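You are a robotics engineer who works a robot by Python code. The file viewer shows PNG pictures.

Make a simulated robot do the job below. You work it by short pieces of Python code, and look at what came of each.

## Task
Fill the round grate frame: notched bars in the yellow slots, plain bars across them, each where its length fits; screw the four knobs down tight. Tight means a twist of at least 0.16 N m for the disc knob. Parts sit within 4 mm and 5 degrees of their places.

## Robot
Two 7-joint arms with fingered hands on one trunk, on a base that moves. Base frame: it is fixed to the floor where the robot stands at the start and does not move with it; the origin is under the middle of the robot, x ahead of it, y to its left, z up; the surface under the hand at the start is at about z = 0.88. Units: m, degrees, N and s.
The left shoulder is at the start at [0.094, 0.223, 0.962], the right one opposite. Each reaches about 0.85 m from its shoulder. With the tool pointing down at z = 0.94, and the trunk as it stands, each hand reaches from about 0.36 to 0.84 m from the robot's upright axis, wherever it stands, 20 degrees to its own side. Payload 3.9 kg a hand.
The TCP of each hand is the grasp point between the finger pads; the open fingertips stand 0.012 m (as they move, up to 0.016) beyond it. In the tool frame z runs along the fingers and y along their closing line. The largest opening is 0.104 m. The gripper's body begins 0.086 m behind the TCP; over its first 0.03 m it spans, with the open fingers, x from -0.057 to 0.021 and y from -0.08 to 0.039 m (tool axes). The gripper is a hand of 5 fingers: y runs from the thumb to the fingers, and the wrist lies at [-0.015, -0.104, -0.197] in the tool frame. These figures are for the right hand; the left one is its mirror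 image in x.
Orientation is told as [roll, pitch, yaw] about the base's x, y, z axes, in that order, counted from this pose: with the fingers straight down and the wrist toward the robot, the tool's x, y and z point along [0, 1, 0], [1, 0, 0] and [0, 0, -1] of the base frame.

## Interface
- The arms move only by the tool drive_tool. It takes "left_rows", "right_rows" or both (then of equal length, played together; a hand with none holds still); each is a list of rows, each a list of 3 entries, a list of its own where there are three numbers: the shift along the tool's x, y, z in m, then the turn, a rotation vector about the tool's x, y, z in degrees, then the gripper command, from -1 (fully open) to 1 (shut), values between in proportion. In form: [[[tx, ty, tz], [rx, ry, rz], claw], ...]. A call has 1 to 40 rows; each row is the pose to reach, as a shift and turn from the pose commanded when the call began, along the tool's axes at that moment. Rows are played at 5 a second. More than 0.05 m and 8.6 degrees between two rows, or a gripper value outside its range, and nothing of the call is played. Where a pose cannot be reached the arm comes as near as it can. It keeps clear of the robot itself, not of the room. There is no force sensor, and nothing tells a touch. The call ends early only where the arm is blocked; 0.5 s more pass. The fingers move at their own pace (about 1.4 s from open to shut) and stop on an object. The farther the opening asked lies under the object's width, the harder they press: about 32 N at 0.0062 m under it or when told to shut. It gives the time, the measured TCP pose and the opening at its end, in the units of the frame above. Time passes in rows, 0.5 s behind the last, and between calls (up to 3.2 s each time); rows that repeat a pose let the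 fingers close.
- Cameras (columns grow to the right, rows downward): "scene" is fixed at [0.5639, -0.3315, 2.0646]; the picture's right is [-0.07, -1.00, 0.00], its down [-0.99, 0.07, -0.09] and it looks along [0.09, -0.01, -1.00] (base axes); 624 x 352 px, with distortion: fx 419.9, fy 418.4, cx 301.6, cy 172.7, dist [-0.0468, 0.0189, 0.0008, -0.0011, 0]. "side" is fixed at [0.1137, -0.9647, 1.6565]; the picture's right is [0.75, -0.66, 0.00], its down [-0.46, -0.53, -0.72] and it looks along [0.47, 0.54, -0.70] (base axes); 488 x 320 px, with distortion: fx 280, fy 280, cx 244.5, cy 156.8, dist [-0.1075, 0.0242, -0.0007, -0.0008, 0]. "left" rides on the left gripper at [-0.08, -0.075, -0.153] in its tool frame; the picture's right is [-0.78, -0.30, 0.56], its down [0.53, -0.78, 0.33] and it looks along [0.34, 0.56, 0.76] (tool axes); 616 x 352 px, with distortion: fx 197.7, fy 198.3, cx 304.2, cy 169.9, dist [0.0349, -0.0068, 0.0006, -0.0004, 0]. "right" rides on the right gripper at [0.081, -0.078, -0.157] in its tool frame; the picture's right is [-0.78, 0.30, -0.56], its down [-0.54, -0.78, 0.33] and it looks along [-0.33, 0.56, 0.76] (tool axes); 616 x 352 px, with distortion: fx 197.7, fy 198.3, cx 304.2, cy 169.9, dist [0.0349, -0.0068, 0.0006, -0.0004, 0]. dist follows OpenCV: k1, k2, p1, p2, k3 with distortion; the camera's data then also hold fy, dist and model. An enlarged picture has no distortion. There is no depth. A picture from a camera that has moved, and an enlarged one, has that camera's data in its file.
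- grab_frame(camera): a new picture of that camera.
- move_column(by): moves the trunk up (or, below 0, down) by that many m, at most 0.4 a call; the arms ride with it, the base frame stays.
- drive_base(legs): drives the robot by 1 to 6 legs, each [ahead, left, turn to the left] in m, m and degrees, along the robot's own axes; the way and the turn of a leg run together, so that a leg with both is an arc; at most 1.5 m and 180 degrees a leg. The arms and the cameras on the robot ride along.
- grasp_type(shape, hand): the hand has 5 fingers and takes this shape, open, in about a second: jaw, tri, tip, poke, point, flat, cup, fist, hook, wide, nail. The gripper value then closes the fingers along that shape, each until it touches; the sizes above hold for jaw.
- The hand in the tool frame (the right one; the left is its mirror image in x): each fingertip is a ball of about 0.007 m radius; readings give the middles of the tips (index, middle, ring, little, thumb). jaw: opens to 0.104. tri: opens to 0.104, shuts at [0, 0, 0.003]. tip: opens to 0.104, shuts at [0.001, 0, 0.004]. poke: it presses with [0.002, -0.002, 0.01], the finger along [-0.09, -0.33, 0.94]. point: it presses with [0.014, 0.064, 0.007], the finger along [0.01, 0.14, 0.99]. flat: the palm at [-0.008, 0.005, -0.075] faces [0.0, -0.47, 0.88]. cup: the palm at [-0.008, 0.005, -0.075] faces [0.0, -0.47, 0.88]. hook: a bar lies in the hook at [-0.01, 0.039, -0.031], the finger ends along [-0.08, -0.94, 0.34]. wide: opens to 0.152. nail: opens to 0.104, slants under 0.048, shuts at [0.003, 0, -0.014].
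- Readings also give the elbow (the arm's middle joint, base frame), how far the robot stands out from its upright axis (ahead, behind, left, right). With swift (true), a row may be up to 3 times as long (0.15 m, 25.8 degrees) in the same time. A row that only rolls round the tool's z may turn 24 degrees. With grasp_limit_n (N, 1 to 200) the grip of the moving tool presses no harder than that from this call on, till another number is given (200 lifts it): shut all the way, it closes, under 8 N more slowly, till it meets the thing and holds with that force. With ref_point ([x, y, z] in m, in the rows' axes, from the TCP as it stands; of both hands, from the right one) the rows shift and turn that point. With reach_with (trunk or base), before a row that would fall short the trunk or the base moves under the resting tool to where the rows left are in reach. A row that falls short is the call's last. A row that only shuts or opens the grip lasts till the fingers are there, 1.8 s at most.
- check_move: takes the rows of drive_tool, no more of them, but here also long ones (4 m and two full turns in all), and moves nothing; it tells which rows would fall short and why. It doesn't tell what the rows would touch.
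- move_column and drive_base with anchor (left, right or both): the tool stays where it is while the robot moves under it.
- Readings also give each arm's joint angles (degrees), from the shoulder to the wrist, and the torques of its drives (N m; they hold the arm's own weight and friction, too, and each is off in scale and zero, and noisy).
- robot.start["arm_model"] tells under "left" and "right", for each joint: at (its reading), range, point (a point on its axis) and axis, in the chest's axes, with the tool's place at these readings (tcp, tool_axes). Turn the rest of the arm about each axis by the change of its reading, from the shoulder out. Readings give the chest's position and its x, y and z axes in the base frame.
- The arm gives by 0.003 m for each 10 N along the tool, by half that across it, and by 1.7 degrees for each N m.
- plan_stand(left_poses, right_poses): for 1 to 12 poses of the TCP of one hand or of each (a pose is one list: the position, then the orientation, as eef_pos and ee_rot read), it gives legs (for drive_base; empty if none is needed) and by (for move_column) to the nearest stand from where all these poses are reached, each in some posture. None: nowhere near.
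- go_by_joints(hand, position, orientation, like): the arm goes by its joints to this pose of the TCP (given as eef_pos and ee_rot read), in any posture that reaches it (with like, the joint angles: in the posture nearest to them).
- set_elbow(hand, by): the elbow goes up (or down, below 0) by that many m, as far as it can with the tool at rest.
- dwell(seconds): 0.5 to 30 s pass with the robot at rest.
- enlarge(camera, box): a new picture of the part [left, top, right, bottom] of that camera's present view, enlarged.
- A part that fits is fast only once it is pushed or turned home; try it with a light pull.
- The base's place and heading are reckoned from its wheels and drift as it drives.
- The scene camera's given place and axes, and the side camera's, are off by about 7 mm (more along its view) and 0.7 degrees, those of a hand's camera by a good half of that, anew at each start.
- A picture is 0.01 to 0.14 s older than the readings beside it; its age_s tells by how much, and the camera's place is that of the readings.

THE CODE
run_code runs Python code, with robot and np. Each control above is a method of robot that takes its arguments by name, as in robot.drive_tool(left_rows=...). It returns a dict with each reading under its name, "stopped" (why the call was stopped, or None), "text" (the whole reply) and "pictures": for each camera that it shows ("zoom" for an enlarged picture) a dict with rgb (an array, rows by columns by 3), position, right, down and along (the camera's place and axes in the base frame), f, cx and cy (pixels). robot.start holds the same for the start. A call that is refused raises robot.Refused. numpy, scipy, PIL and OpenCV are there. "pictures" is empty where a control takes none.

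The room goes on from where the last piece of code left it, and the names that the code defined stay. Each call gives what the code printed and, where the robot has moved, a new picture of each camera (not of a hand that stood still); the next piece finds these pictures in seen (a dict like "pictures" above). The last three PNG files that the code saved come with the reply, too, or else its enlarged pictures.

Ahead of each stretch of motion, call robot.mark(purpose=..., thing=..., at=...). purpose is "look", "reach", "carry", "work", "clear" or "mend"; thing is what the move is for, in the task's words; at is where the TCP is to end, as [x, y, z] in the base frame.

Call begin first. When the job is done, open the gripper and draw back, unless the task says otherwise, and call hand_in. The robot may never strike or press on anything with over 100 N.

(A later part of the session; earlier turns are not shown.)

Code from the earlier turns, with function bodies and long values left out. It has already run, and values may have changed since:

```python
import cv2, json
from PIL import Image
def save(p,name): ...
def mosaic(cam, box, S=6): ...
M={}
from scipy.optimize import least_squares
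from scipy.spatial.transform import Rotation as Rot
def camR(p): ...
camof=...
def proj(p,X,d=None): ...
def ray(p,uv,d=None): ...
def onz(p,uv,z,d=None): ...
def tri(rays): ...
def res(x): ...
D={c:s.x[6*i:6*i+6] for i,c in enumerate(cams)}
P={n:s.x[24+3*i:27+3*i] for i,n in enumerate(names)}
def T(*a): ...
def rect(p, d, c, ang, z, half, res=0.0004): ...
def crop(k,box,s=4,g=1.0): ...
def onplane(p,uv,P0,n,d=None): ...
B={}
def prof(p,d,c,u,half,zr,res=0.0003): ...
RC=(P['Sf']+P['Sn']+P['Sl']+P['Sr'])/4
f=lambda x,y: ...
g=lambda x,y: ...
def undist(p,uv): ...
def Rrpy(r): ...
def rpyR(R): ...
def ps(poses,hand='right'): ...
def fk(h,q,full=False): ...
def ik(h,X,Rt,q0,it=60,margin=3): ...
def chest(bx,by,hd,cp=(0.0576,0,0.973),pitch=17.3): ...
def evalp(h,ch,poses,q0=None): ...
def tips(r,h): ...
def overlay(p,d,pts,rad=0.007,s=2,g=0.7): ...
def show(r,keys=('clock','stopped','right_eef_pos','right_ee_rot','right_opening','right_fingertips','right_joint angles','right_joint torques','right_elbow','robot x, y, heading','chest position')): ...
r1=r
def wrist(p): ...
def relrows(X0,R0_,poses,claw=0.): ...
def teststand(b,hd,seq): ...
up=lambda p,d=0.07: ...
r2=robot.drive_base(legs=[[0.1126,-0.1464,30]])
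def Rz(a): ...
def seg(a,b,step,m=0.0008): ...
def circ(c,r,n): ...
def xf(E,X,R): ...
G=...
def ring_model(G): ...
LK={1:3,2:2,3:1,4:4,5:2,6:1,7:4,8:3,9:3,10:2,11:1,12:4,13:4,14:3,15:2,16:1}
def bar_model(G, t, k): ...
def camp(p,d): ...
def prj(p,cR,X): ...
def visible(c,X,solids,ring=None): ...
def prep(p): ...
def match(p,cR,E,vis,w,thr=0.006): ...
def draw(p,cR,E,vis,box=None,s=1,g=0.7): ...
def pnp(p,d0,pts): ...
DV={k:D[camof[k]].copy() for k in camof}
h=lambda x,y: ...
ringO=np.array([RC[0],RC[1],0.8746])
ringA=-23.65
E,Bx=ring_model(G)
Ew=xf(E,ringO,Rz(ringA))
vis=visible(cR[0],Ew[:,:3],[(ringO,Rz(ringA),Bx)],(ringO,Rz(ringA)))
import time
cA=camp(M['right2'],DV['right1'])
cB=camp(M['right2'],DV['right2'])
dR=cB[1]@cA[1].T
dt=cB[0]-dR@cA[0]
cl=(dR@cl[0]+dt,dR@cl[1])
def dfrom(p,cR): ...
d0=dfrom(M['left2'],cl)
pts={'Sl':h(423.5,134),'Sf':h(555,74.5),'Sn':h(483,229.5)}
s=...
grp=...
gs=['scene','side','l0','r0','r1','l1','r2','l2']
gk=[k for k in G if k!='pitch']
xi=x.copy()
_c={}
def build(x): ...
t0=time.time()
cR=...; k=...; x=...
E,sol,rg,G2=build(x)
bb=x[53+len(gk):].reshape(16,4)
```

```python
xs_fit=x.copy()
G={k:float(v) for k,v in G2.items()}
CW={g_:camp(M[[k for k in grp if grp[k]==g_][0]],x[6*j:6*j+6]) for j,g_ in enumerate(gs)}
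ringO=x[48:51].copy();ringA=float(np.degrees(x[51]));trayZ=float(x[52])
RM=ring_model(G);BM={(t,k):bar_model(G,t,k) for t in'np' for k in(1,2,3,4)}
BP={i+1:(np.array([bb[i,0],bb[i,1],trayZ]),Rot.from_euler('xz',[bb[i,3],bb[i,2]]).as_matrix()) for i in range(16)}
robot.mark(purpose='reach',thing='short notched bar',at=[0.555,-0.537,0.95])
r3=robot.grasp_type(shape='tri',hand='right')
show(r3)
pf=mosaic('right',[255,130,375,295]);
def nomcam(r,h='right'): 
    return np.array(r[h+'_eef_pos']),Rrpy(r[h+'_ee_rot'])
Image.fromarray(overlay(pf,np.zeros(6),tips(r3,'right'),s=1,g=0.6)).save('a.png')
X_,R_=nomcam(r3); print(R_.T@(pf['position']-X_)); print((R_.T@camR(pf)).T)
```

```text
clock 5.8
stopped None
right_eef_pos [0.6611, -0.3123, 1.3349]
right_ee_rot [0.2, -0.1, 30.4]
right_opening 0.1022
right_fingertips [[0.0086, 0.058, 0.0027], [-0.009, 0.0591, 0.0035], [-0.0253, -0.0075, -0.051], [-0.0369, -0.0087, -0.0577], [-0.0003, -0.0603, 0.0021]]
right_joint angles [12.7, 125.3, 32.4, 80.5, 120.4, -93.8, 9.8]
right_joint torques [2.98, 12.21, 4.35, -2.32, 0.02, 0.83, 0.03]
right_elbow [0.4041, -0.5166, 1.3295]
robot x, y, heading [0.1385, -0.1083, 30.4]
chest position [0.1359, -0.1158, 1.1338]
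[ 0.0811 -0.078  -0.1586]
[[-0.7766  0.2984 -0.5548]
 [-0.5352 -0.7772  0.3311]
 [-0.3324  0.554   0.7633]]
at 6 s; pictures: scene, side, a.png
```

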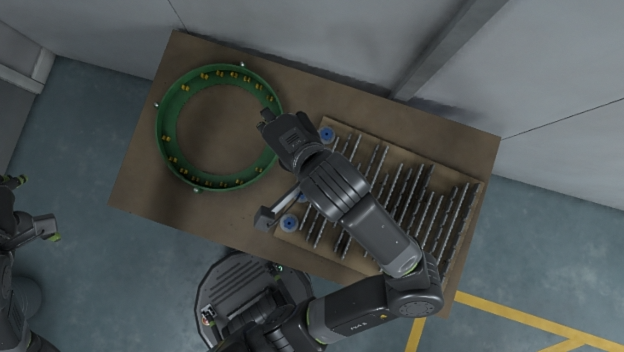

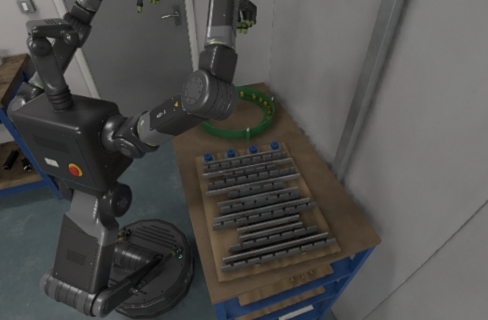

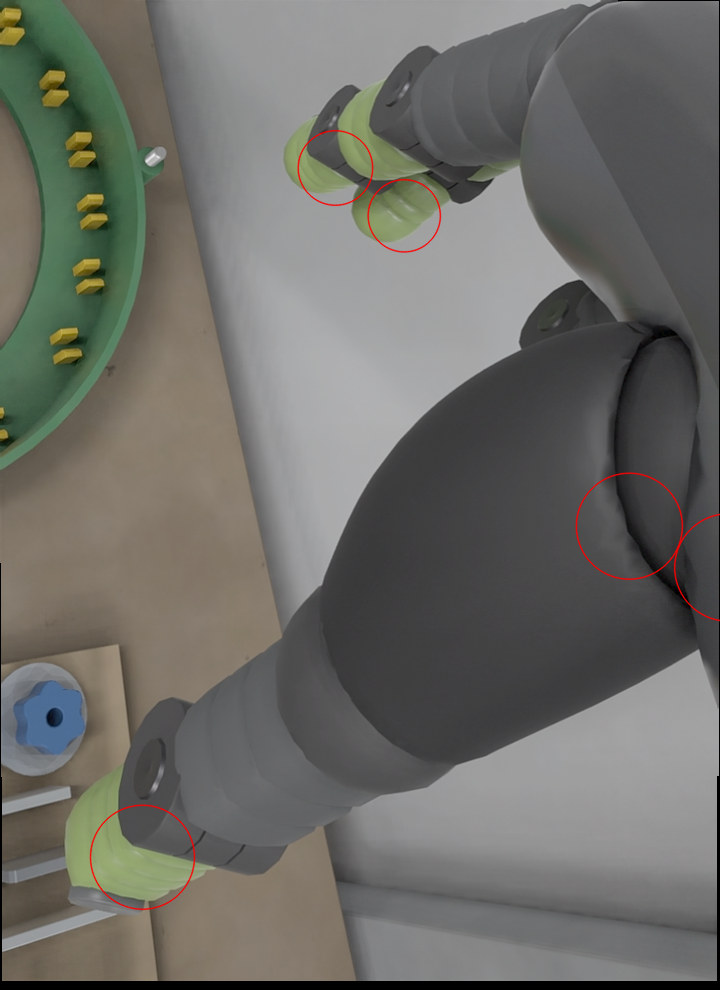

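```python
def H(X,R): T_=np.eye(4);T_[:3,:3]=R;T_[:3,3]=X;return T_
def Hd(d): return H(d[:3],Rot.from_rotvec(d[3:]).as_matrix())
def dH(T_): return np.r_[T_[:3,3],Rot.from_matrix(T_[:3,:3]).as_rotvec()]
inv=np.linalg.inv
Cn=H([0.081,-0.078,-0.1572],camR(dict(right=[-0.7766,0.2984,-0.5548],down=[-0.5352,-0.7772,0.3311],along=[-0.3324,0.554,0.7633])))
def Hr(r,h='right'): return H(np.array(r[h+'_eef_pos']),Rrpy(r[h+'_ee_rot']))
def Hp(p): return H(np.array(p['position']),camR(p))
for r_,p_ in((robot.start,M['righttray']),(r1,M['right1']),(r2,M['right2']),(r3,pf)): print((inv(Hr(r_))@Hp(p_))[:3,3])
PIV=H([0.65,-0.35,0.9],np.eye(3))
views=[(0,Hr(robot.start),H(*CW['r0'])),(0,Hr(r1),H(*CW['r1'])),(1,Hr(r2),H(*CW['r2']))]
tipobs=[(pf,np.array([0.0086,0.058,0.003]),(320,157)),(pf,np.array([-0.009,0.059,0.0037]),(388,205)),(pf,np.array([0,-0.06,0.002]),(118,848))]
def calib(verbose=True):
    global HE,WR
    def un(y):
        W0=PIV@Hd(y[6:12])@inv(PIV); W1=PIV@Hd(np.r_[y[12],y[13],0,0,0,y[14]])@inv(PIV)@W0
        return Cn@Hd(y[:6]),[W0,W1]
    def f(y):
        he,W=un(y);o=[]
        for s_,Tt,Tc in views:
            e=dH(inv(Tc@inv(he))@W[s_]@Tt);o+=[e[:3]/0.0008,e[3:]/np.radians(0.15)]
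        for p,X,uv in tipobs: o.append((prj(p,(he[:3,3],he[:3,:3]),X)-uv)/5)
        o+=[y[:3]/[0.003,0.003,0.005],y[3:6]/np.radians(0.3),y[6:9]/0.006,y[9:12]/np.radians(0.3),y[12:14]/0.02,y[14:]/0.02]
        return np.concatenate(o)
    s=least_squares(f,np.zeros(15),x_scale=1e-3);HE,W=un(s.x);WR=W[1]
    if verbose:
        cov=np.sqrt(np.diag(inv(s.jac.T@s.jac)))
        print('he',s.x[:3]*1e3,np.degrees(s.x[3:6]),'sd',cov[:3]*1e3);print('W0',s.x[6:9]*1e3,np.degrees(s.x[9:12]),'W1',s.x[12:14]*1e3,np.degrees(s.x[14]));print(np.round(s.fun[:-15],1))
calib()
CMD=Hr(r2);CLAW=-1.0;LAST=r3
def claw(o): return float(np.clip(1-2*o/0.104,-1,1))
def mkpath(T0,wps,vmax=0.04,wmax=7.0,acc=0.012,blend=0.025,vend=None):
    # rounded polyline through the waypoints, eased at both ends
    Ts=[T0]+list(wps);Xs=np.array([T_[:3,3] for T_ in Ts]);rv=np.array([Rot.from_matrix(T_[:3,:3]@T0[:3,:3].T).as_rotvec() for T_ in Ts])
    Q=np.c_[Xs,np.degrees(rv)*vmax/wmax]
    ln=lambda d:np.maximum(np.linalg.norm(d[...,:3],axis=-1),np.linalg.norm(d[...,3:],axis=-1))
    pts=[Q[0]]
    for i in range(1,len(Q)-1):
        a,b=Q[i-1]-Q[i],Q[i+1]-Q[i];bl=blend[i-1] if hasattr(blend,'__len__') else blend
        if isinstance(bl,tuple): ba,bb_=bl
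        else: ba=bb_=bl
        pa=Q[i]+a*min(ba/max(ln(a),1e-9),0.5 if i>1 else 0.95);pb=Q[i]+b*min(bb_/max(ln(b),1e-9),0.5 if i<len(Q)-2 else 0.95)
        for t in np.linspace(0,1,12): pts.append((1-t)**2*pa+2*t*(1-t)*Q[i]+t*t*pb)
    pts=np.array(pts+[Q[-1]]);S=np.r_[0,np.cumsum(ln(np.diff(pts,axis=0)))];L=S[-1]
    n=1
    while True:
        k=np.arange(n);v=np.minimum(np.minimum(acc*(k+0.7),acc*(n-k-0.4)),vmax)
        if v.sum()>=L:break
        n+=1
    ss=np.cumsum(v)/v.sum()*L
    q=np.array([np.interp(ss,S,pts[:,j]) for j in range(6)]).T
    return [H(a[:3],Rot.from_rotvec(np.radians(a[3:]*wmax/vmax)).as_matrix()@T0[:3,:3]) for a in q]
def play(Ts,claws=None,check=False,**kw):
    global CMD,CLAW,LAST
    if claws is None: claws=CLAW
    if not hasattr(claws,'__len__'): claws=[claws]*len(Ts)
    rows=relrows(CMD[:3,3],CMD[:3,:3],[(T_[:3,3],T_[:3,:3]) for T_ in Ts],claws)
    if check:
        t=robot.check_move(right_rows=rows)['text']
        if not t.startswith('every row'): raise Exception(t)
    r=robot.drive_tool(right_rows=rows,**kw);LAST=r;CLAW=claws[-1]
    CMD=Ts[-1].copy()
    e=dH(inv(CMD)@Hr(r))
    print('t',r['clock'],'n',len(Ts),'stop',r['stopped'],'err',np.round(e[:3]*1e3,1),np.round(np.degrees(e[3:]),2),'open',r['right_opening'],'q',np.round(r['right_joint angles']).astype(int).tolist(),'elb z',r['right_elbow'][2])
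    return r
def toolW(X,yaw): return inv(WR)@H(np.array(X,float),Rrpy([0,0,yaw]))
def upz(T_,d): T2=T_.copy();T2[2,3]+=d;return T2
def mark(p,th,T_): robot.mark(purpose=p,thing=th,at=[round(float(a),4) for a in T_[:3,3]])
i=7;top=BP[i][0]+BP[i][1]@[0,0,G['hn']]
Tp=toolW(top+[0,0,0.035],-27.33+90);print(Tp[:3,3],rpyR(Tp[:3,:3]))
mark('reach','short notched bar',Tp)
path=mkpath(CMD,[upz(Tp,0.08),Tp],blend=[(0.12,0.06)])
r=play(path,claw(0.014),check=True);show(r,('right_fingertips','right_joint torques','chest position'))
```

```text
[ 0.08   -0.0771 -0.1594]
[ 0.0803 -0.0766 -0.1577]
[ 0.0813 -0.0788 -0.1581]
[ 0.0811 -0.078  -0.1586]
he [2.6586 1.1576 1.3199] [-0.0786  0.232   0.075 ] sd [0.7257 0.8089 1.4424]
W0 [ 4.5165  3.6809 -3.877 ] [ 0.0222  0.0461 -0.2365] W1 [4.3123 0.2986] 0.13189467152532441
[ 0.2  0.1  0.4 -0.1  0.2 -0.1 -0.3 -0.2 -0.3 -0.4 -0.5 -0.3  0.  -0.  -0.3  0.8  0.4  0.  -0.3 -0.1  0.1  0.1  0.4  0.2]
[ 0.546  -0.5411  0.957 ] [-0.0511 -0.0015 62.7746]
t 11.0 n 15 stop None err [2.3 1.2 0.3] [0.   0.05 0.17] open 0.0111 q [107, 136, -86, 104, 117, -88, -62] elb z 1.0776
right_fingertips [[0.0079, 0.013, 0.0036], [-0.0086, 0.0133, 0.0037], [-0.0253, -0.0069, -0.055], [-0.036, -0.0076, -0.0625], [0.0004, -0.0157, 0.0032]]
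right_joint torques [-6.52, -2.92, 6.27, 1.58, 0.81, 0.55, 0.09]
chest position [0.136, -0.1156, 1.1297]
at 11 s; pictures: scene, right, side
```

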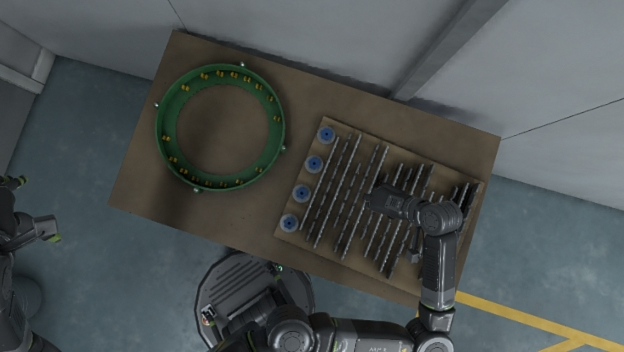

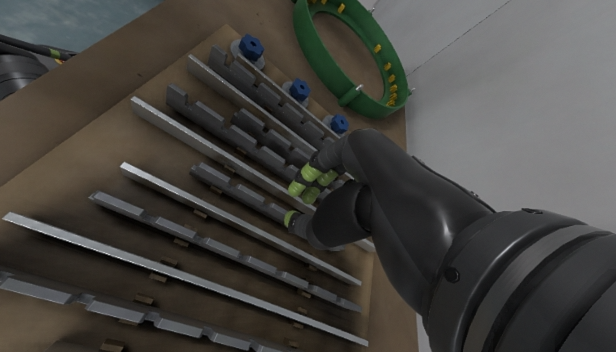

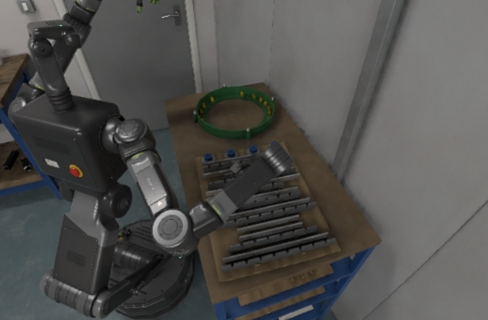

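```python
t0=time.time()
HANDPOLY=np.array([(281,200),(285,175),(318,136),(352,123),(380,126),(420,153),(500,203),(630,203),(630,360),(423,360),(416,305),(380,247),(330,257),(281,232)],float)
def snapR(S=4,box=(0,0,462,352),poly=None):
    p=mosaic('right',list(box),S);prep(p)
    pl=(HANDPOLY if poly is None else poly)
    cv2.fillPoly(p['ok'],[((pl-box[:2])*S).astype(np.int32)],0);return p
def scene_model(skip=()):
    Es=[xf(RM[0],ringO,Rz(ringA))];sol=[(ringO,Rz(ringA),RM[1])]
    for i,(O,R) in BP.items():
        if i in skip: continue
        m=BM[(B[i]['t'],LK[i])];Es.append(xf(m[0],O,R));sol.append((O,R,m[1]))
    return np.vstack(Es),sol
def irls(f,n,iters=8,c=0.7,prior=None):
    y=np.zeros(n);r0=f(y);J=np.array([(f(y+1e-6*e)-r0)/1e-6 for e in np.eye(n)]).T
    Pm=np.diag(1/np.array(prior)**2) if prior is not None else np.eye(n)*1e-6
    for it in range(iters):
        r0=f(y);cc=c*(1+3*0.5**it);W=1/(1+(r0/cc)**2)
        A=(J.T*W)@J+Pm;y=y-np.linalg.solve(A,(J.T*W)@r0+Pm@y)
    return y,f(y),np.sqrt(np.diag(inv(A)))
def locate(p,Tc,skip=(),extra=(),ws=(14,8,5,3,3),E=None,sol=None):
    if E is None: E,sol=scene_model(skip)
    vis=visible(Tc[:3,3],E[:,:3],sol+list(extra),(ringO,Rz(ringA)))
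    for w in ws:
        i,uv,n=match(p,(Tc[:3,3],Tc[:3,:3]),E,vis,w);Xi=E[i,:3]
        def f(y):
            T_=Tc@Hd(y);return ((prj(p,(T_[:3,3],T_[:3,:3]),Xi)-uv)*n).sum(1)
        y,r_,sd=irls(f,6,c=max(0.7,w/5),prior=[0.003]*3+[0.005]*3);Tc=Tc@Hd(y)
    print('  locate n',len(i),'inl',round(float((np.abs(r_)<1).mean()),2),'med',round(float(np.median(np.abs(r_))),2))
    return Tc,E,vis
def cR_(T_): return (T_[:3,3],T_[:3,:3])
def fmt(T_): e=dH(T_);return str(np.round(e[:3]*1e3,1))+str(np.round(np.degrees(e[3:]),2))
pR=snapR();print(time.time()-t0)
rr=robot.enlarge(camera='right',box=[0,0,100,57]);print([k for k in rr])
Tc0=WR@Hr(r)@HE
Tc,E,vis=locate(pR,Tc0);print('dev tool',fmt(inv(Tc0@inv(HE))@Tc@inv(HE)),time.time()-t0)
print('cam rep vs reading',fmt(inv(Hr(r))@Hp(pR)@inv(Cn)))
Image.fromarray(draw(pR,cR_(Tc),E,vis,(500,400,1500,1150),1)).save('a.png')
```

```text
19.494242429733276
['stopped', 'text', '6.39 times; it has an f, cx and cy of its own', 'pictures']
  locate n 1110 inl 0.8 med 0.35
dev tool [-0.9 -1.9  0.3][-0.12 -0.17 -0.03] 20.554429531097412
cam rep vs reading [-0.6 -1.  -0.4][-0.16 -0.16  0.06]
at 11 s; pictures: a.png
```

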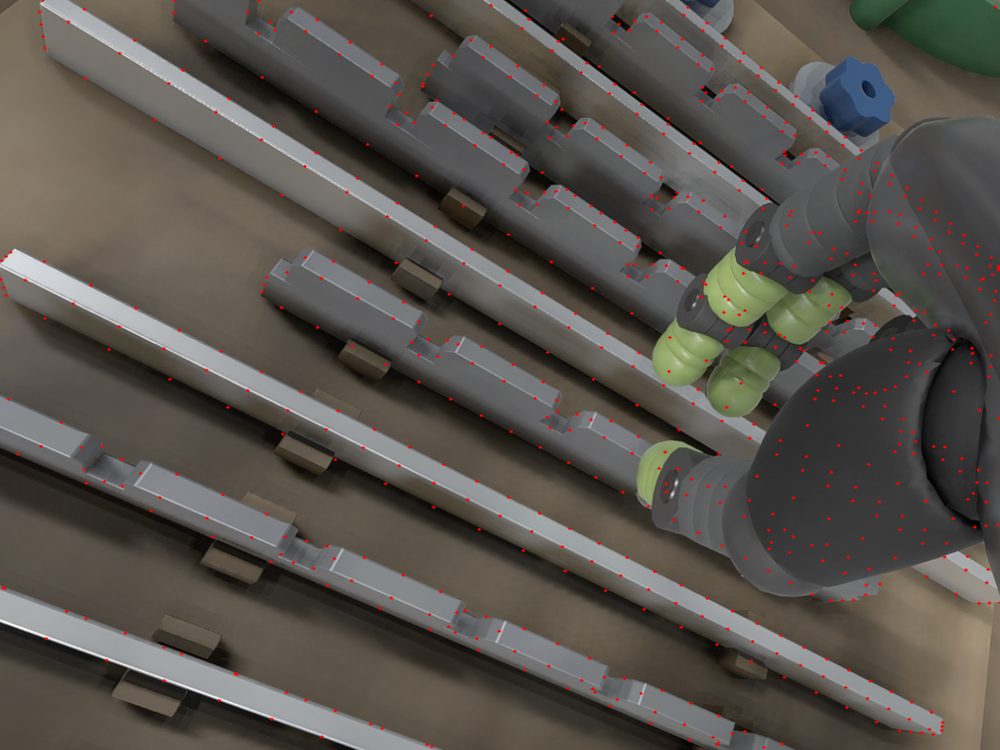

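```python
def avgH(a,b,w=0.5): return a@Hd(w*dH(inv(a)@b))
views.append((1,avgH(Hr(r),Hp(pR)@inv(Cn)),Tc))
tipobs+=[(pR,np.array([0.0082,0.0135,0.0036]),(1181,757)),(pR,np.array([-0.0088,0.0135,0.0037]),(1233,790))]
calib()
def tipdraw(p,r,box,s=3,pts=None):
    im=(255*(p['rgb'][box[1]:box[3],box[0]:box[2]]/255.)**0.6).astype(np.uint8);im=cv2.resize(im,None,fx=s,fy=s,interpolation=cv2.INTER_CUBIC)
    for X in np.array(r['right_fingertips'])[[0,1,4]]:
        uv=(prj(p,cR_(HE),X)-box[:2]+0.5)*s-0.5;rad=0.007*p['f']*s/((X-HE[:3,3])@HE[:3,2])
        cv2.circle(im,(int(uv[0]*16),int(uv[1]*16)),int(rad*16),(255,0,0),1,cv2.LINE_AA,4)
    return im
Image.fromarray(tipdraw(pR,r,(1100,680,1320,960))).save('a.png')
TW=Tc@inv(HE);print('bar top in tool',inv(TW)@np.r_[top,1])
```

```text
he [2.5581 1.1704 0.8924] [-0.0781  0.2594  0.0984] sd [0.5814 0.6978 1.3623]
W0 [ 4.671   3.5255 -4.3623] [ 0.0015  0.055  -0.2124] W1 [ 4.242  -0.2491] 0.16949549973516367
[ 0.2  0.1  0.6 -0.2  0.  -0.  -0.2 -0.2 -0.1 -0.5 -0.7 -0.3 -0.4 -0.5 -0.   0.7  0.3 -0.2  0.1  0.7 -0.5  0.3  0.5  0.2 -0.3 -0.1  0.1  0.1  0.5 -0.2  0.1
  0.3  0.2  0.4]
bar top in tool [-0.0012  0.0004  0.0341  1.    ]
at 11 s; pictures: a.png
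```

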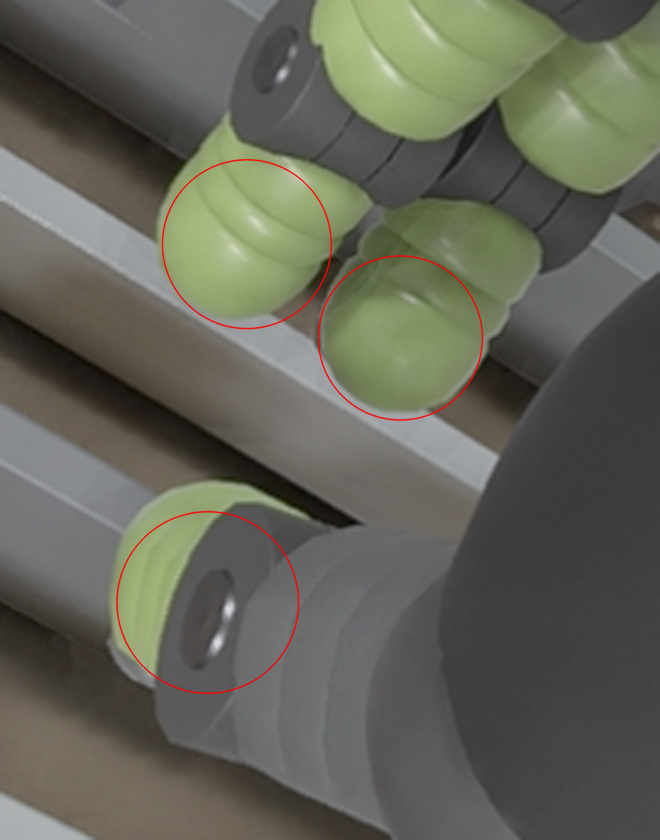

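```python
def relcmd(TWnow,TWtarget): return CMD@inv(TWnow)@TWtarget
def graspW(i,depth):
    O,R=BP[i];Hh=G['hn'] if B[i]['t']=='n' else G['hp']
    top=O+R@[0,0,Hh];yaw=np.degrees(np.arctan2(R[1,0],R[0,0]))+90
    return H(top-[0,0,depth],Rrpy([0,0,yaw]))
Tg=relcmd(TW,graspW(7,0.004))
mark('reach','short notched bar',Tg)
path=mkpath(CMD,[Tg],acc=0.008)
r=play(path+[Tg],[CLAW]*len(path)+[1.0]);show(r,('right_fingertips','right_joint torques'))
def fitbar(obsl,t,k,Tb,ws=(10,6,4,3),others=(),prior=None,verbose=True):
    # obsl: list of (picture, camera pose in W, scale of search)
    m=BM[(t,k)];T0=Tb.copy()
    for w in ws:
        Ew=xf(m[0],Tb[:3,3],Tb[:3,:3]);cs=[]
        for p,Tc,sw in obsl:
            vis=visible(Tc[:3,3],Ew[:,:3],[(Tb[:3,3],Tb[:3,:3],m[1])]+list(others),(ringO,Rz(ringA)))
            cs.append(match(p,cR_(Tc),Ew,vis,max(2.5,w*sw)))
        def f(y):
            T_=Tb@Hd(y);return np.concatenate([((prj(p,cR_(Tc),m[0][i,:3]@T_[:3,:3].T+T_[:3,3])-uv)*n).sum(1) for (p,Tc,sw),(i,uv,n) in zip(obsl,cs)])
        y,r_,sd=irls(f,6,c=max(0.7,w/5),prior=prior or [0.001]*3+[0.02,0.01,0.01]);Tb=Tb@Hd(y)
    if verbose:
        o=0;s=''
        for i,_,_ in cs: s+=' n%d inl%.2f'%(len(i),(np.abs(r_[o:o+len(i)])<1).mean() if len(i) else 0);o+=len(i)
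        print('  fitbar',s,'sd',np.round(sd[:3]*1e3,2),np.round(np.degrees(sd[3:]),2))
    return Tb
def drawbar(p,Tc,t,k,Tb,box=None,s=1,auto=30):
    m=BM[(t,k)];Ew=xf(m[0],Tb[:3,3],Tb[:3,:3]);vis=visible(Tc[:3,3],Ew[:,:3],[(Tb[:3,3],Tb[:3,:3],m[1])])
    if box is None:
        uv=prj(p,cR_(Tc),Ew[:,:3]);Hh,Ww=p['rgb'].shape[:2]
        box=(int(max(0,uv[:,0].min()-auto)),int(max(0,uv[:,1].min()-auto)),int(min(Ww,uv[:,0].max()+auto)),int(min(Hh,uv[:,1].max()+auto)))
    return draw(p,cR_(Tc),Ew,vis,box,s)
pR=snapR();Tc0=WR@Hr(r)@HE
Tc,E,vis=locate(pR,Tc0,skip=[7],extra=[(*BP[7],BM[('n',4)][1])]);TW=Tc@inv(HE);print('tool vs target',fmt(inv(graspW(7,0.004))@TW))
Tb=fitbar([(pR,Tc,1)],'n',4,H(*BP[7]));print('bar moved',fmt(inv(H(*BP[7]))@Tb))
Image.fromarray(drawbar(pR,Tc,'n',4,Tb,auto=70,s=1.3)).save('a.png')
```

```text
t 13.3 n 6 stop None err [ 2.5  2.  -1.4] [-0.19 -0.06  0.03] open 0.0 q [109, 137, -92, 104, 115, -84, -65] elb z 1.0756
right_fingertips [[0.0101, 0.0062, 0.0047], [-0.0079, 0.0072, 0.0048], [-0.0246, -0.007, -0.0557], [-0.0369, -0.0078, -0.0609], [0.0001, -0.0089, 0.0035]]
right_joint torques [-5.94, -3.24, 6.28, 2.06, 1.01, 0.44, 0.09]
  locate n 889 inl 0.74 med 0.4
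tool vs target [-0.1  1.8 -1.5][-0.12 -0.03 -0.28]
  fitbar  n36 inl0.94 sd [0.12 0.29 0.55] [0.26 0.31 0.18]
bar moved [-0.2  0.2 -0.8][-3.41  0.17  0.1 ]
at 13 s; pictures: scene, right, side, a.png
```

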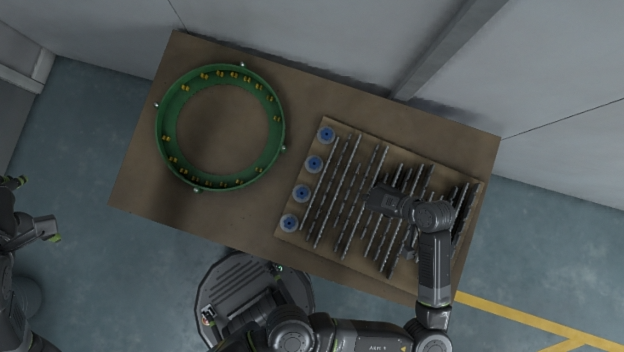

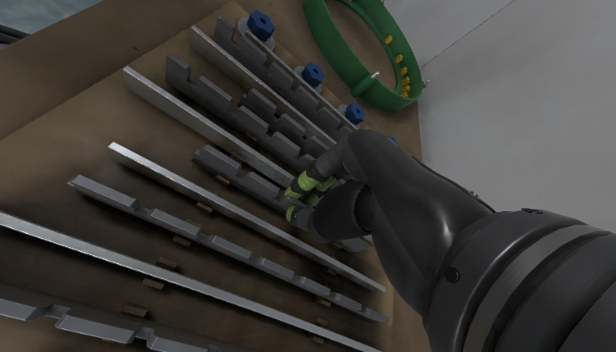

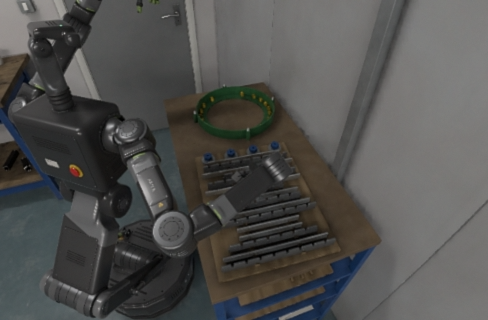

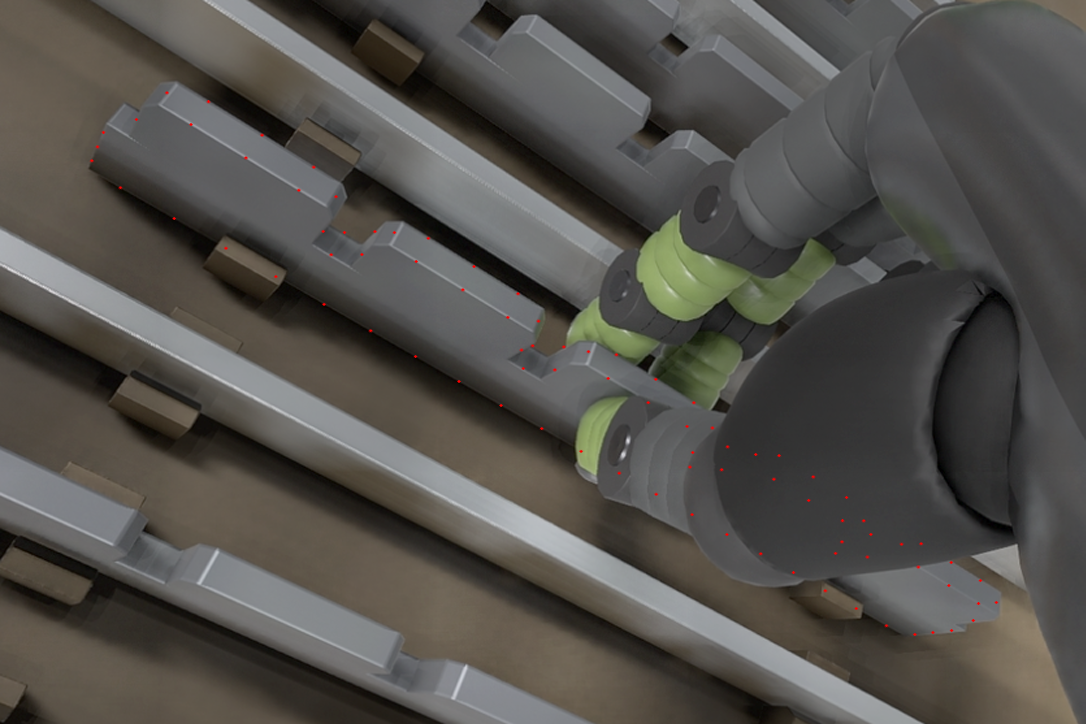

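```python
def bar_model2(G,t,k):
    global seg
    s0=seg
    seg=lambda a,b,n,m=0.0008:s0(a,b,int(n*3) if isinstance(n,int) else n,m)
    try: return bar_model(G,t,k)
    finally: seg=s0
BM={(t,k):bar_model2(G,t,k) for t in'np' for k in(1,2,3,4)}
HANDPOLY=np.array([(283,200),(285,183),(318,144),(352,123),(380,126),(420,153),(500,203),(630,203),(630,360),(423,360),(416,305),(376,240),(355,237),(325,243),(283,224)],float)
def slotW(t,off):
    if t=='n': return H(ringO+Rz(ringA)@[0,off,G['hf']],Rz(ringA))
    return H(ringO+Rz(ringA)@[off,0,G['hf']+0.018],Rz(ringA-90))
BinT=inv(TW)@Tb;print('bar in tool',BinT[:3,3]*1e3,fmt(H(np.zeros(3),BinT[:3,:3]@np.diag([-1,1,-1]))))
def carry(t,off,hov,zc=0.075):
    Th=inv(WR)@upz(slotW(t,off),hov)@inv(BinT)@BIAS
    T1=upz(CMD,zc);T2=Th.copy();T2[2,3]=max(T1[2,3],Th[2,3]+0.02)
    return Th,mkpath(CMD,[T1,T2,Th],blend=[(0.03,0.05),(0.06,0.03)],vmax=0.04)
BIAS=Hd(np.array([-0.0015,-0.0003,0,0,0,0]))
Th,path=carry('n',0.14,0.048)
mark('carry','short notched bar',Th)
r=play(path,check=True);show(r,('right_fingertips','right_joint torques'))
pR=snapR();Tc0=WR@Hr(r)@HE
Tb0=WR@Hr(r)@BinT
Tc,E,vis=locate(pR,Tc0,skip=[7],extra=[(Tb0[:3,3],Tb0[:3,:3],BM[('n',4)][1])]);TW=Tc@inv(HE);print('dev tool',fmt(inv(WR@Hr(r))@TW))
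Tb=fitbar([(pR,Tc,1)],'n',4,TW@BinT);print('slip',fmt(inv(TW@BinT)@Tb));print('bar vs slot',fmt(inv(slotW('n',0.14))@Tb))
Image.fromarray(drawbar(pR,Tc,'n',4,Tb,auto=150,s=1)).save('a.png')
```

```text
bar in tool [ 0.2892 -1.6242 29.7017] [0. 0. 0.][3.47 0.21 0.18]
t 18.4 n 21 stop None err [ 1.4 -0.7 -2.2] [-0.01  0.17 -0.01] open 0.0 q [96, 42, -87, 60, 102, -56, -21] elb z 1.1367
right_fingertips [[0.0089, 0.0065, 0.005], [-0.0092, 0.0062, 0.0026], [-0.0251, -0.0037, -0.0651], [-0.037, -0.0062, -0.0709], [0.0001, -0.0069, 0.0034]]
right_joint torques [17.42, 0.32, 6.88, 0.79, 0.44, 1.09, 0.13]
  locate n 204 inl 0.93 med 0.22
dev tool [-0.4  0.7  0.1][ 0.06 -0.23  0.02]
  fitbar  n149 inl0.93 sd [0.05 0.07 0.14] [0.12 0.08 0.05]
slip [ 1.2 -0.1  0.9][-1.66 -1.05 -0.26]
bar vs slot [ 1.7 -0.5 51. ][-1.7  -1.11 -0.27]
at 18 s; pictures: scene, right, side, a.png
```

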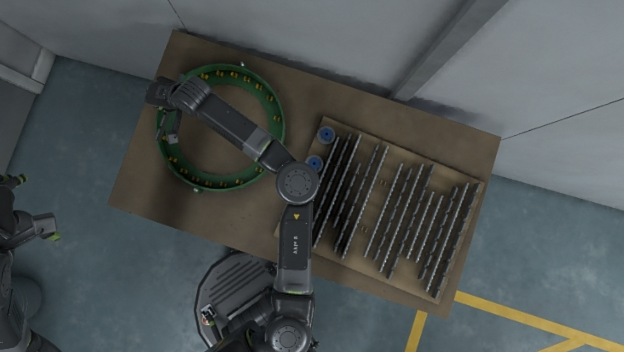

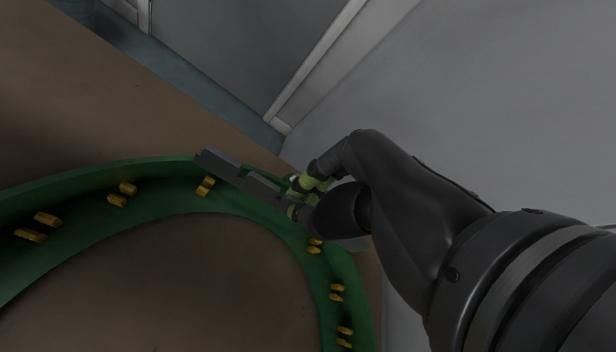

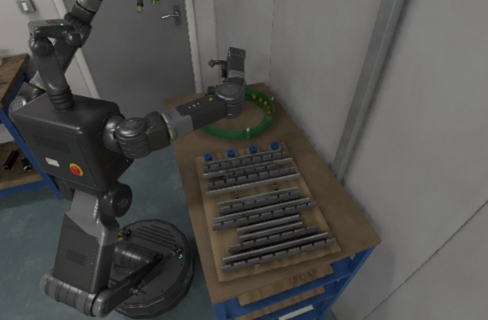

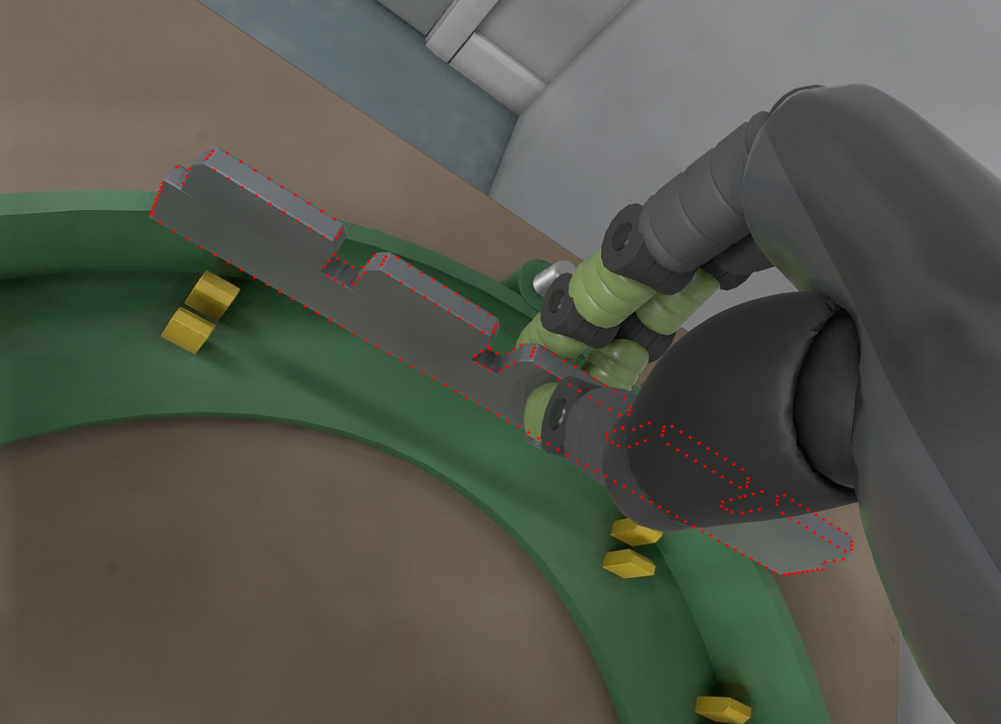

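```python
TL=H(*CW['l2'])
def snapL(S=4):
    p=mosaic('left',[410,45,616,255],S);prep(p);return p
pL=snapL()
TL,E,vis=locate(pL,TL,skip=[7],extra=[(Tb[:3,3],Tb[:3,:3],BM[('n',4)][1])],ws=(10,6,4,3));print(fmt(inv(H(*CW['l2']))@TL))
Tb2=fitbar([(pR,Tc,1),(pL,TL,0.5)],'n',4,Tb,ws=(6,4,3));print('bar vs slot',fmt(inv(slotW('n',0.14))@Tb2))
Image.fromarray(drawbar(pL,TL,'n',4,Tb2,auto=60,s=3)).save('a.png')
```

```text
locate n 380 inl 0.8 med 0.26
[-0.8 -0.9  1.4][-0.03  0.11  0.05]
  fitbar  n150 inl0.87 n217 inl0.80 sd [0.05 0.06 0.1 ] [0.11 0.07 0.03]
bar vs slot [ 1.6 -0.7 51.3][-1.59 -0.97 -0.18]
at 18 s; pictures: a.png
```

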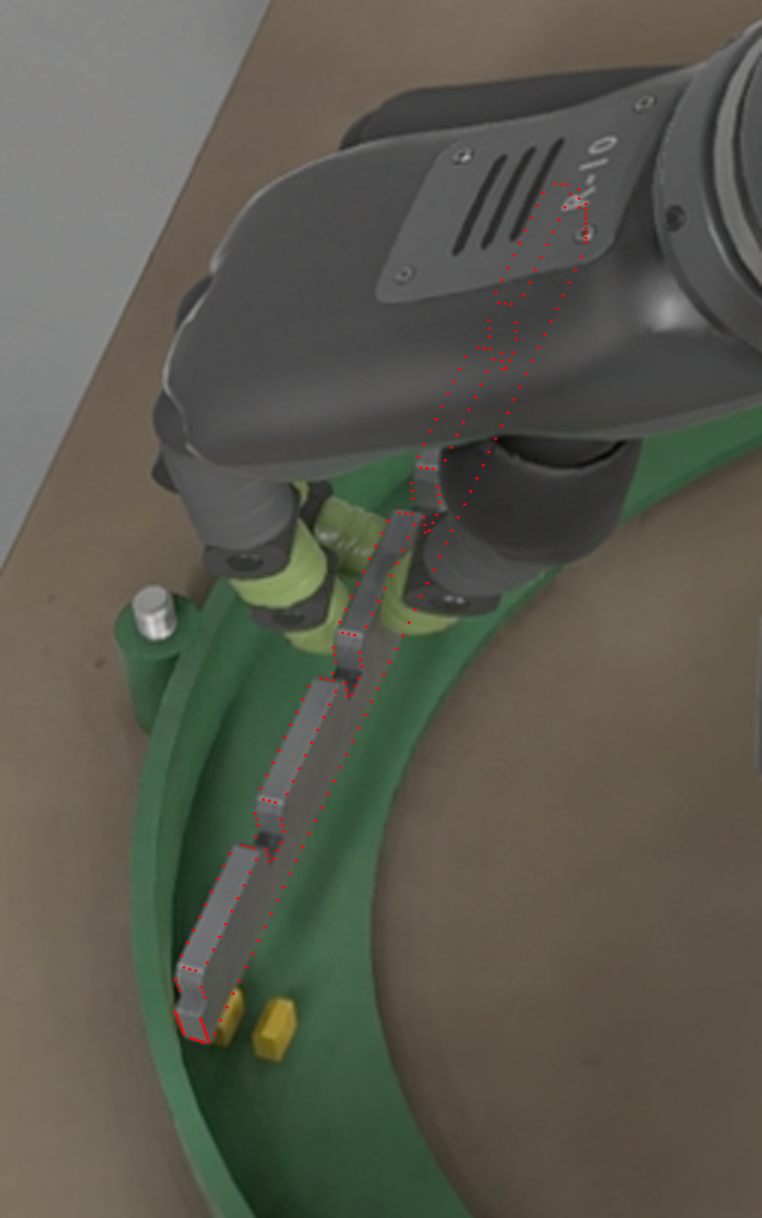

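```python
def lower(t,off,Tb,TW,inw=None,press=0.001,mid=None):
    S_=slotW(t,off);BinT_=inv(TW)@Tb
    if inw is None: inw={14:0.0025,10:0.002,6:0.0015,2:0.0}[int(round(abs(off)*100))]
    d=-np.sign(off)*inw*(Rz(ringA)@([0,1,0] if t=='n' else [1,0,0]))
    def at(z,k=0):
        T_=upz(S_,z);T_[:3,3]+=k*d;return relcmd(TW,T_@inv(BinT_))
    if t=='n': zs=[(0.046,1),(0.041,1),(0.034,0.8),(0.026,0.2),(0.020,0),(0.015,0),(0.009,0),(0.003,0),(-press,0)]
    else: zs=[(0.028,1),(0.024,1),(0.020,0.5),(0.016,0),(0.013,0),(0.009,0),(0.003,0),(-press,0)]
    return [at(*a) for a in zs]
def measure(i,r,Tb_in_tool,off,useL=True,S=4,ws=(10,6,4,3)):
    global pR,pL,TL,Tc,TW,Tb
    t,k=B[i]['t'],LK[i];Tb0=WR@Hr(r)@Tb_in_tool;ex=[(Tb0[:3,3],Tb0[:3,:3],BM[(t,k)][1])]
    pR=snapR(S);Tc,E,vis=locate(pR,WR@Hr(r)@HE,skip=[i],extra=ex,ws=(10,6,4,3));TW=Tc@inv(HE);print('dev tool',fmt(inv(WR@Hr(r))@TW))
    oth=scene_model([i])[1]
    Tb=fitbar([(pR,Tc,1)],t,k,TW@Tb_in_tool,others=oth,ws=ws)
    if useL:
        pL=snapL();TL,E,vis=locate(pL,TL,skip=[i],extra=ex,ws=(8,5,3))
        print('  R only',fmt(inv(slotW(t,off))@Tb))
        Tb=fitbar([(pR,Tc,1),(pL,TL,0.5)],t,k,Tb,ws=(5,3),others=oth)
    print('slip',fmt(inv(TW@Tb_in_tool)@Tb));print('bar vs slot',fmt(inv(slotW(t,off))@Tb))
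    return inv(TW)@Tb
Tb=Tb2;BinT=inv(TW)@Tb
path=lower('n',0.14,Tb,TW);mark('carry','short notched bar',path[-1])
r=play(path);show(r,('right_joint torques',))
BinT=measure(7,r,BinT,0.14)
Image.fromarray(drawbar(pR,Tc,'n',4,Tb,auto=100,s=1)).save('a.png')
```

```text
t 20.6 n 9 stop None err [ 1.4  1.  -3.1] [-0.02 -0.23  0.4 ] open 0.0 q [90, 42, -87, 61, 103, -49, -24] elb z 1.1111
right_joint torques [13.9, 0.9, 5.55, 1.95, 0.41, 0.74, 0.14]
  locate n 149 inl 0.91 med 0.3
dev tool [-1.1 -0.3  0.3][ 0.01 -0.11 -0.12]
  fitbar  n141 inl0.90 sd [0.04 0.08 0.14] [0.14 0.08 0.05]
  locate n 369 inl 0.8 med 0.25
  R only [0.5 0.4 0.3][-0.39  0.05  0.07]
  fitbar  n141 inl0.89 n213 inl0.87 sd [0.04 0.06 0.1 ] [0.11 0.07 0.03]
slip [-0.4 -0.2  0.4][-0.35  0.21  0.32]
bar vs slot [0.5 0.5 0.2][-0.31 -0.04  0.02]
at 21 s; pictures: scene, right, side, a.png
```

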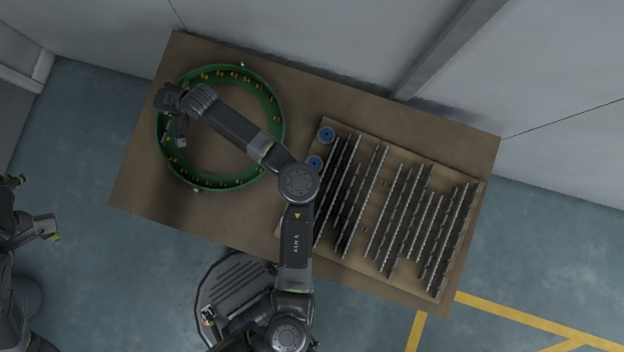

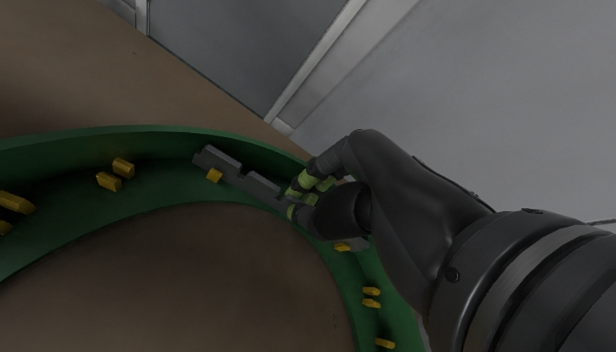

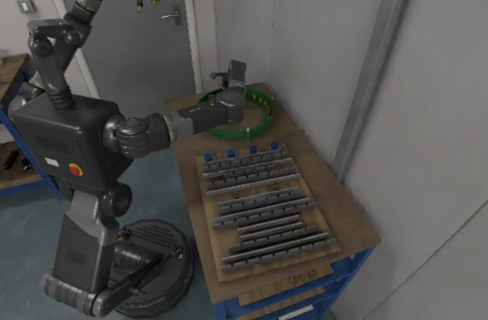

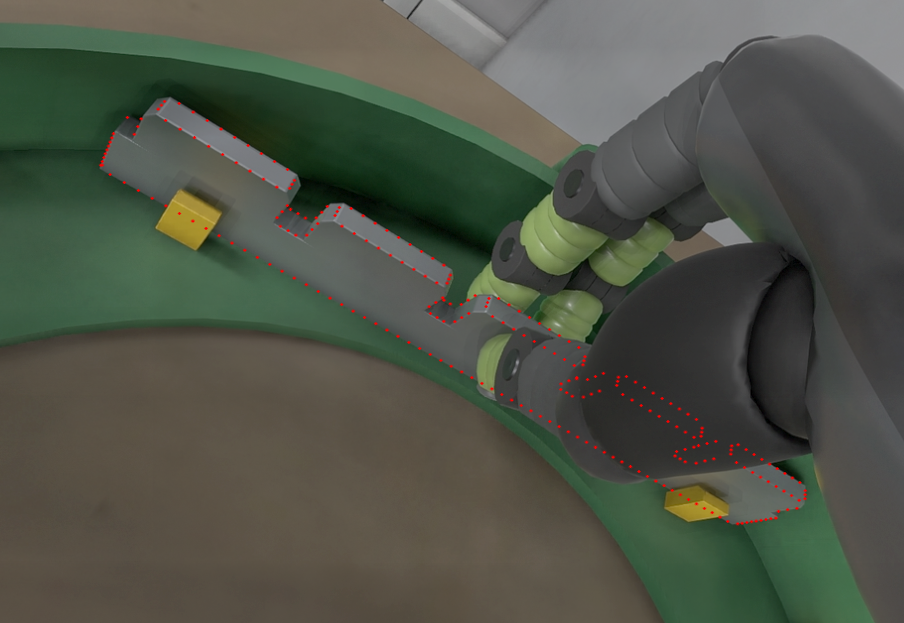

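```python
print('bar in tool',BinT[:3,3]*1e3,fmt(H(np.zeros(3),BinT[:3,:3]@np.diag([-1,1,-1]))))
biasRing=inv(WR@CMD)@TW;print('ring bias',fmt(biasRing))
BP[7]=(Tb[:3,3].copy(),Tb[:3,:3].copy())
biasTray=Hd(np.array([0.0013,0.0003,-0.0004,0,0,0]))
LEN={1:343,2:323,3:280,4:200}
def nm(i): return '%s bar, %d mm'%('notched' if B[i]['t']=='n' else 'plain',LEN[LK[i]])
TILT=5.0
def graspW(i,depth,tilt=None,dy=0.0005):
    O,R=BP[i];Hh=G['hn'] if B[i]['t']=='n' else G['hp']
    top=O+R@[0,0,Hh];a=np.degrees(np.arctan2(R[1,0],R[0,0]))
    Rt=Rz(a)@Rot.from_euler('x',TILT if tilt is None else tilt,degrees=True).as_matrix()@Rz(-a)@Rrpy([0,0,a+90])
    return H(top-[0,0,depth]+Rz(a)@[0,dy,0],Rt)
OPEN=claw(0.014)
def release_and_reach(prev,i,depth,zc=0.975):
    Tg=inv(WR)@graspW(i,depth)@inv(biasTray)
    T1=CMD.copy();T1[2,3]=zc;T2=Tg.copy();T2[2,3]=zc
    path=mkpath(CMD,[T1,T2,Tg],blend=[(0.035,0.06),(0.07,0.03)],vmax=0.042,acc=0.011)
    t=robot.check_move(right_rows=relrows(CMD[:3,3],CMD[:3,:3],[(T_[:3,3],T_[:3,:3]) for T_ in path]))['text']
    if not t.startswith('every row'): raise Exception(t)
    mark('clear',nm(prev),CMD);play([CMD.copy()],OPEN)
    mark('reach',nm(i),Tg);return play(path)
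def pregrasp_check(i,r,depth):
    global pR,Tc,TW,biasTray
    pR=snapR(3);Tc,E,vis=locate(pR,WR@Hr(r)@HE,ws=(8,5,3,2.5));TW=Tc@inv(HE)
    print('tool vs target',fmt(inv(graspW(i,depth))@TW),'tips',np.array(r['right_fingertips'])[[0,1,4]].tolist())
    b=inv(WR@CMD)@TW;print('bias',fmt(b));biasTray=avgH(biasTray,b,0.5)
    Tb=fitbar([(pR,Tc,1)],B[i]['t'],LK[i],H(*BP[i]),ws=(5,3),others=scene_model([i])[1]);print('bar moved',fmt(inv(H(*BP[i]))@Tb))
r=release_and_reach(7,9,0.005)
pregrasp_check(9,r,0.005)
```

```text
bar in tool [-0.4088 -1.9509 28.1299] [0. 0. 0.][ 5.37 -0.47  0.01]
ring bias [ 0.2  0.8 -2.9][-0.01 -0.34  0.28]
t 22.1 n 1 stop None err [-0.2 -4.6 -1.4] [ 0.08 -0.32  0.3 ] open 0.0169 q [89, 43, -87, 61, 103, -49, -24] elb z 1.1085
t 27.7 n 22 stop None err [ 3.1  2.2 -0. ] [-0.28 -0.05  0.01] open 0.0166 q [105, 141, -92, 95, 123, -86, -78] elb z 1.0834
  locate n 2797 inl 0.8 med 0.43
tool vs target [1.6 1.8 0. ][-0.28 -0.26 -0.15] tips [[0.0087, 0.0146, 0.0045], [-0.0087, 0.0132, 0.003], [0.0002, -0.015, 0.0023]]
bias [ 2.9  2.1 -0.4][-0.28 -0.26 -0.15]
  fitbar  n202 inl0.85 sd [0.05 0.07 0.13] [0.15 0.07 0.04]
bar moved [ 0.1 -0.4 -0.1][-1.17 -0.08 -0.05]
at 28 s; pictures: scene, right, side, 347_zoom.png, 348_zoom.png, 349_zoom.png
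```

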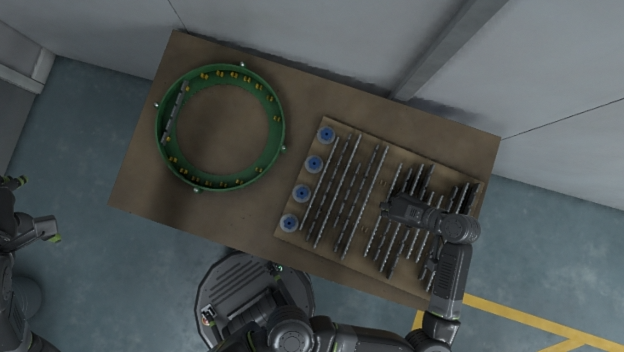

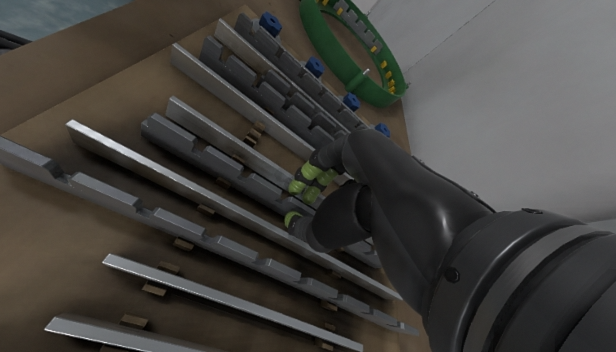

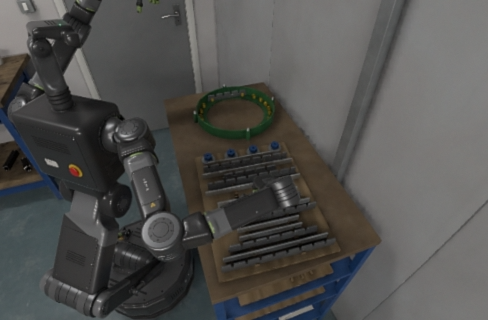

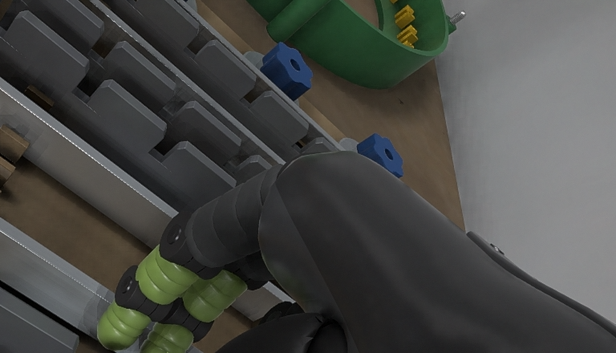

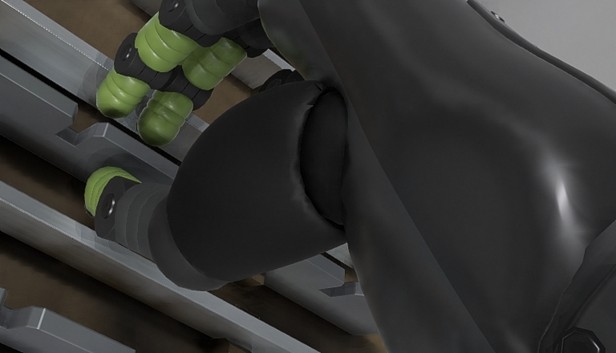

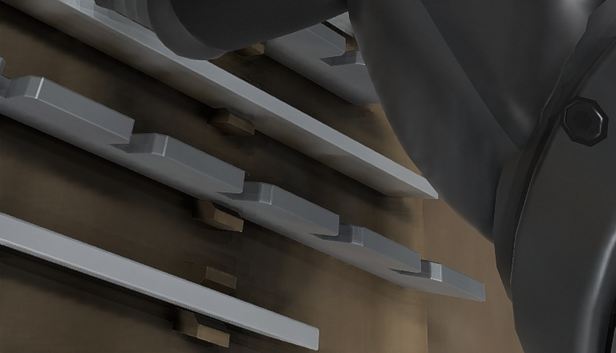

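```python
TS=H(*CW['scene']);TSD=H(*CW['side'])
def ringcheck(placed,draw_=True):
    global pS
    pS=mosaic('scene',[145,52,297,202]);prep(pS)
    E=xf(RM[0],ringO,Rz(ringA));sol=scene_model()[1];vis=visible(TS[:3,3],E[:,:3],sol,(ringO,Rz(ringA)));T_=H(ringO,Rz(ringA))
    for w in(6,3):
        Ew=xf(RM[0],T_[:3,3],T_[:3,:3]);i,uv,n=match(pS,cR_(TS),Ew,vis,w)
        def f(y):
            T2=T_@Hd(np.r_[y[:2],0,0,0,y[2]]);return ((prj(pS,cR_(TS),RM[0][i,:3]@T2[:3,:3].T+T2[:3,3])-uv)*n).sum(1)
        y,r_,sd=irls(f,3);T_=T_@Hd(np.r_[y[:2],0,0,0,y[2]])
    print('ring moved',fmt(inv(H(ringO,Rz(ringA)))@T_),'inl',round(float((np.abs(r_)<1).mean()),2))
    for i,off in placed.items():
        t=B[i]['t'];Tb_=fitbar([(pS,TS,1)],t,LK[i],slotW(t,off),ws=(4,3),others=scene_model([i])[1],prior=[0.001,0.001,1e-5,0.003,1e-4,0.01],verbose=False)
        print(i,t,off,fmt(inv(slotW(t,off))@Tb_));BP[i]=(Tb_[:3,3].copy(),Tb_[:3,:3].copy())
    if draw_: Image.fromarray((255*(pS['rgb']/255.)**0.75).astype(np.uint8)).save('a.png')
    return T_
PL={7:0.14}
ringcheck(PL);
```

```text
ring moved [0. 0. 0.][0.   0.   0.02] inl 0.93
7 n 0.14 [ 0.4  0.6 -0. ][-0.01  0.    0.02]
at 28 s; pictures: a.png
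```

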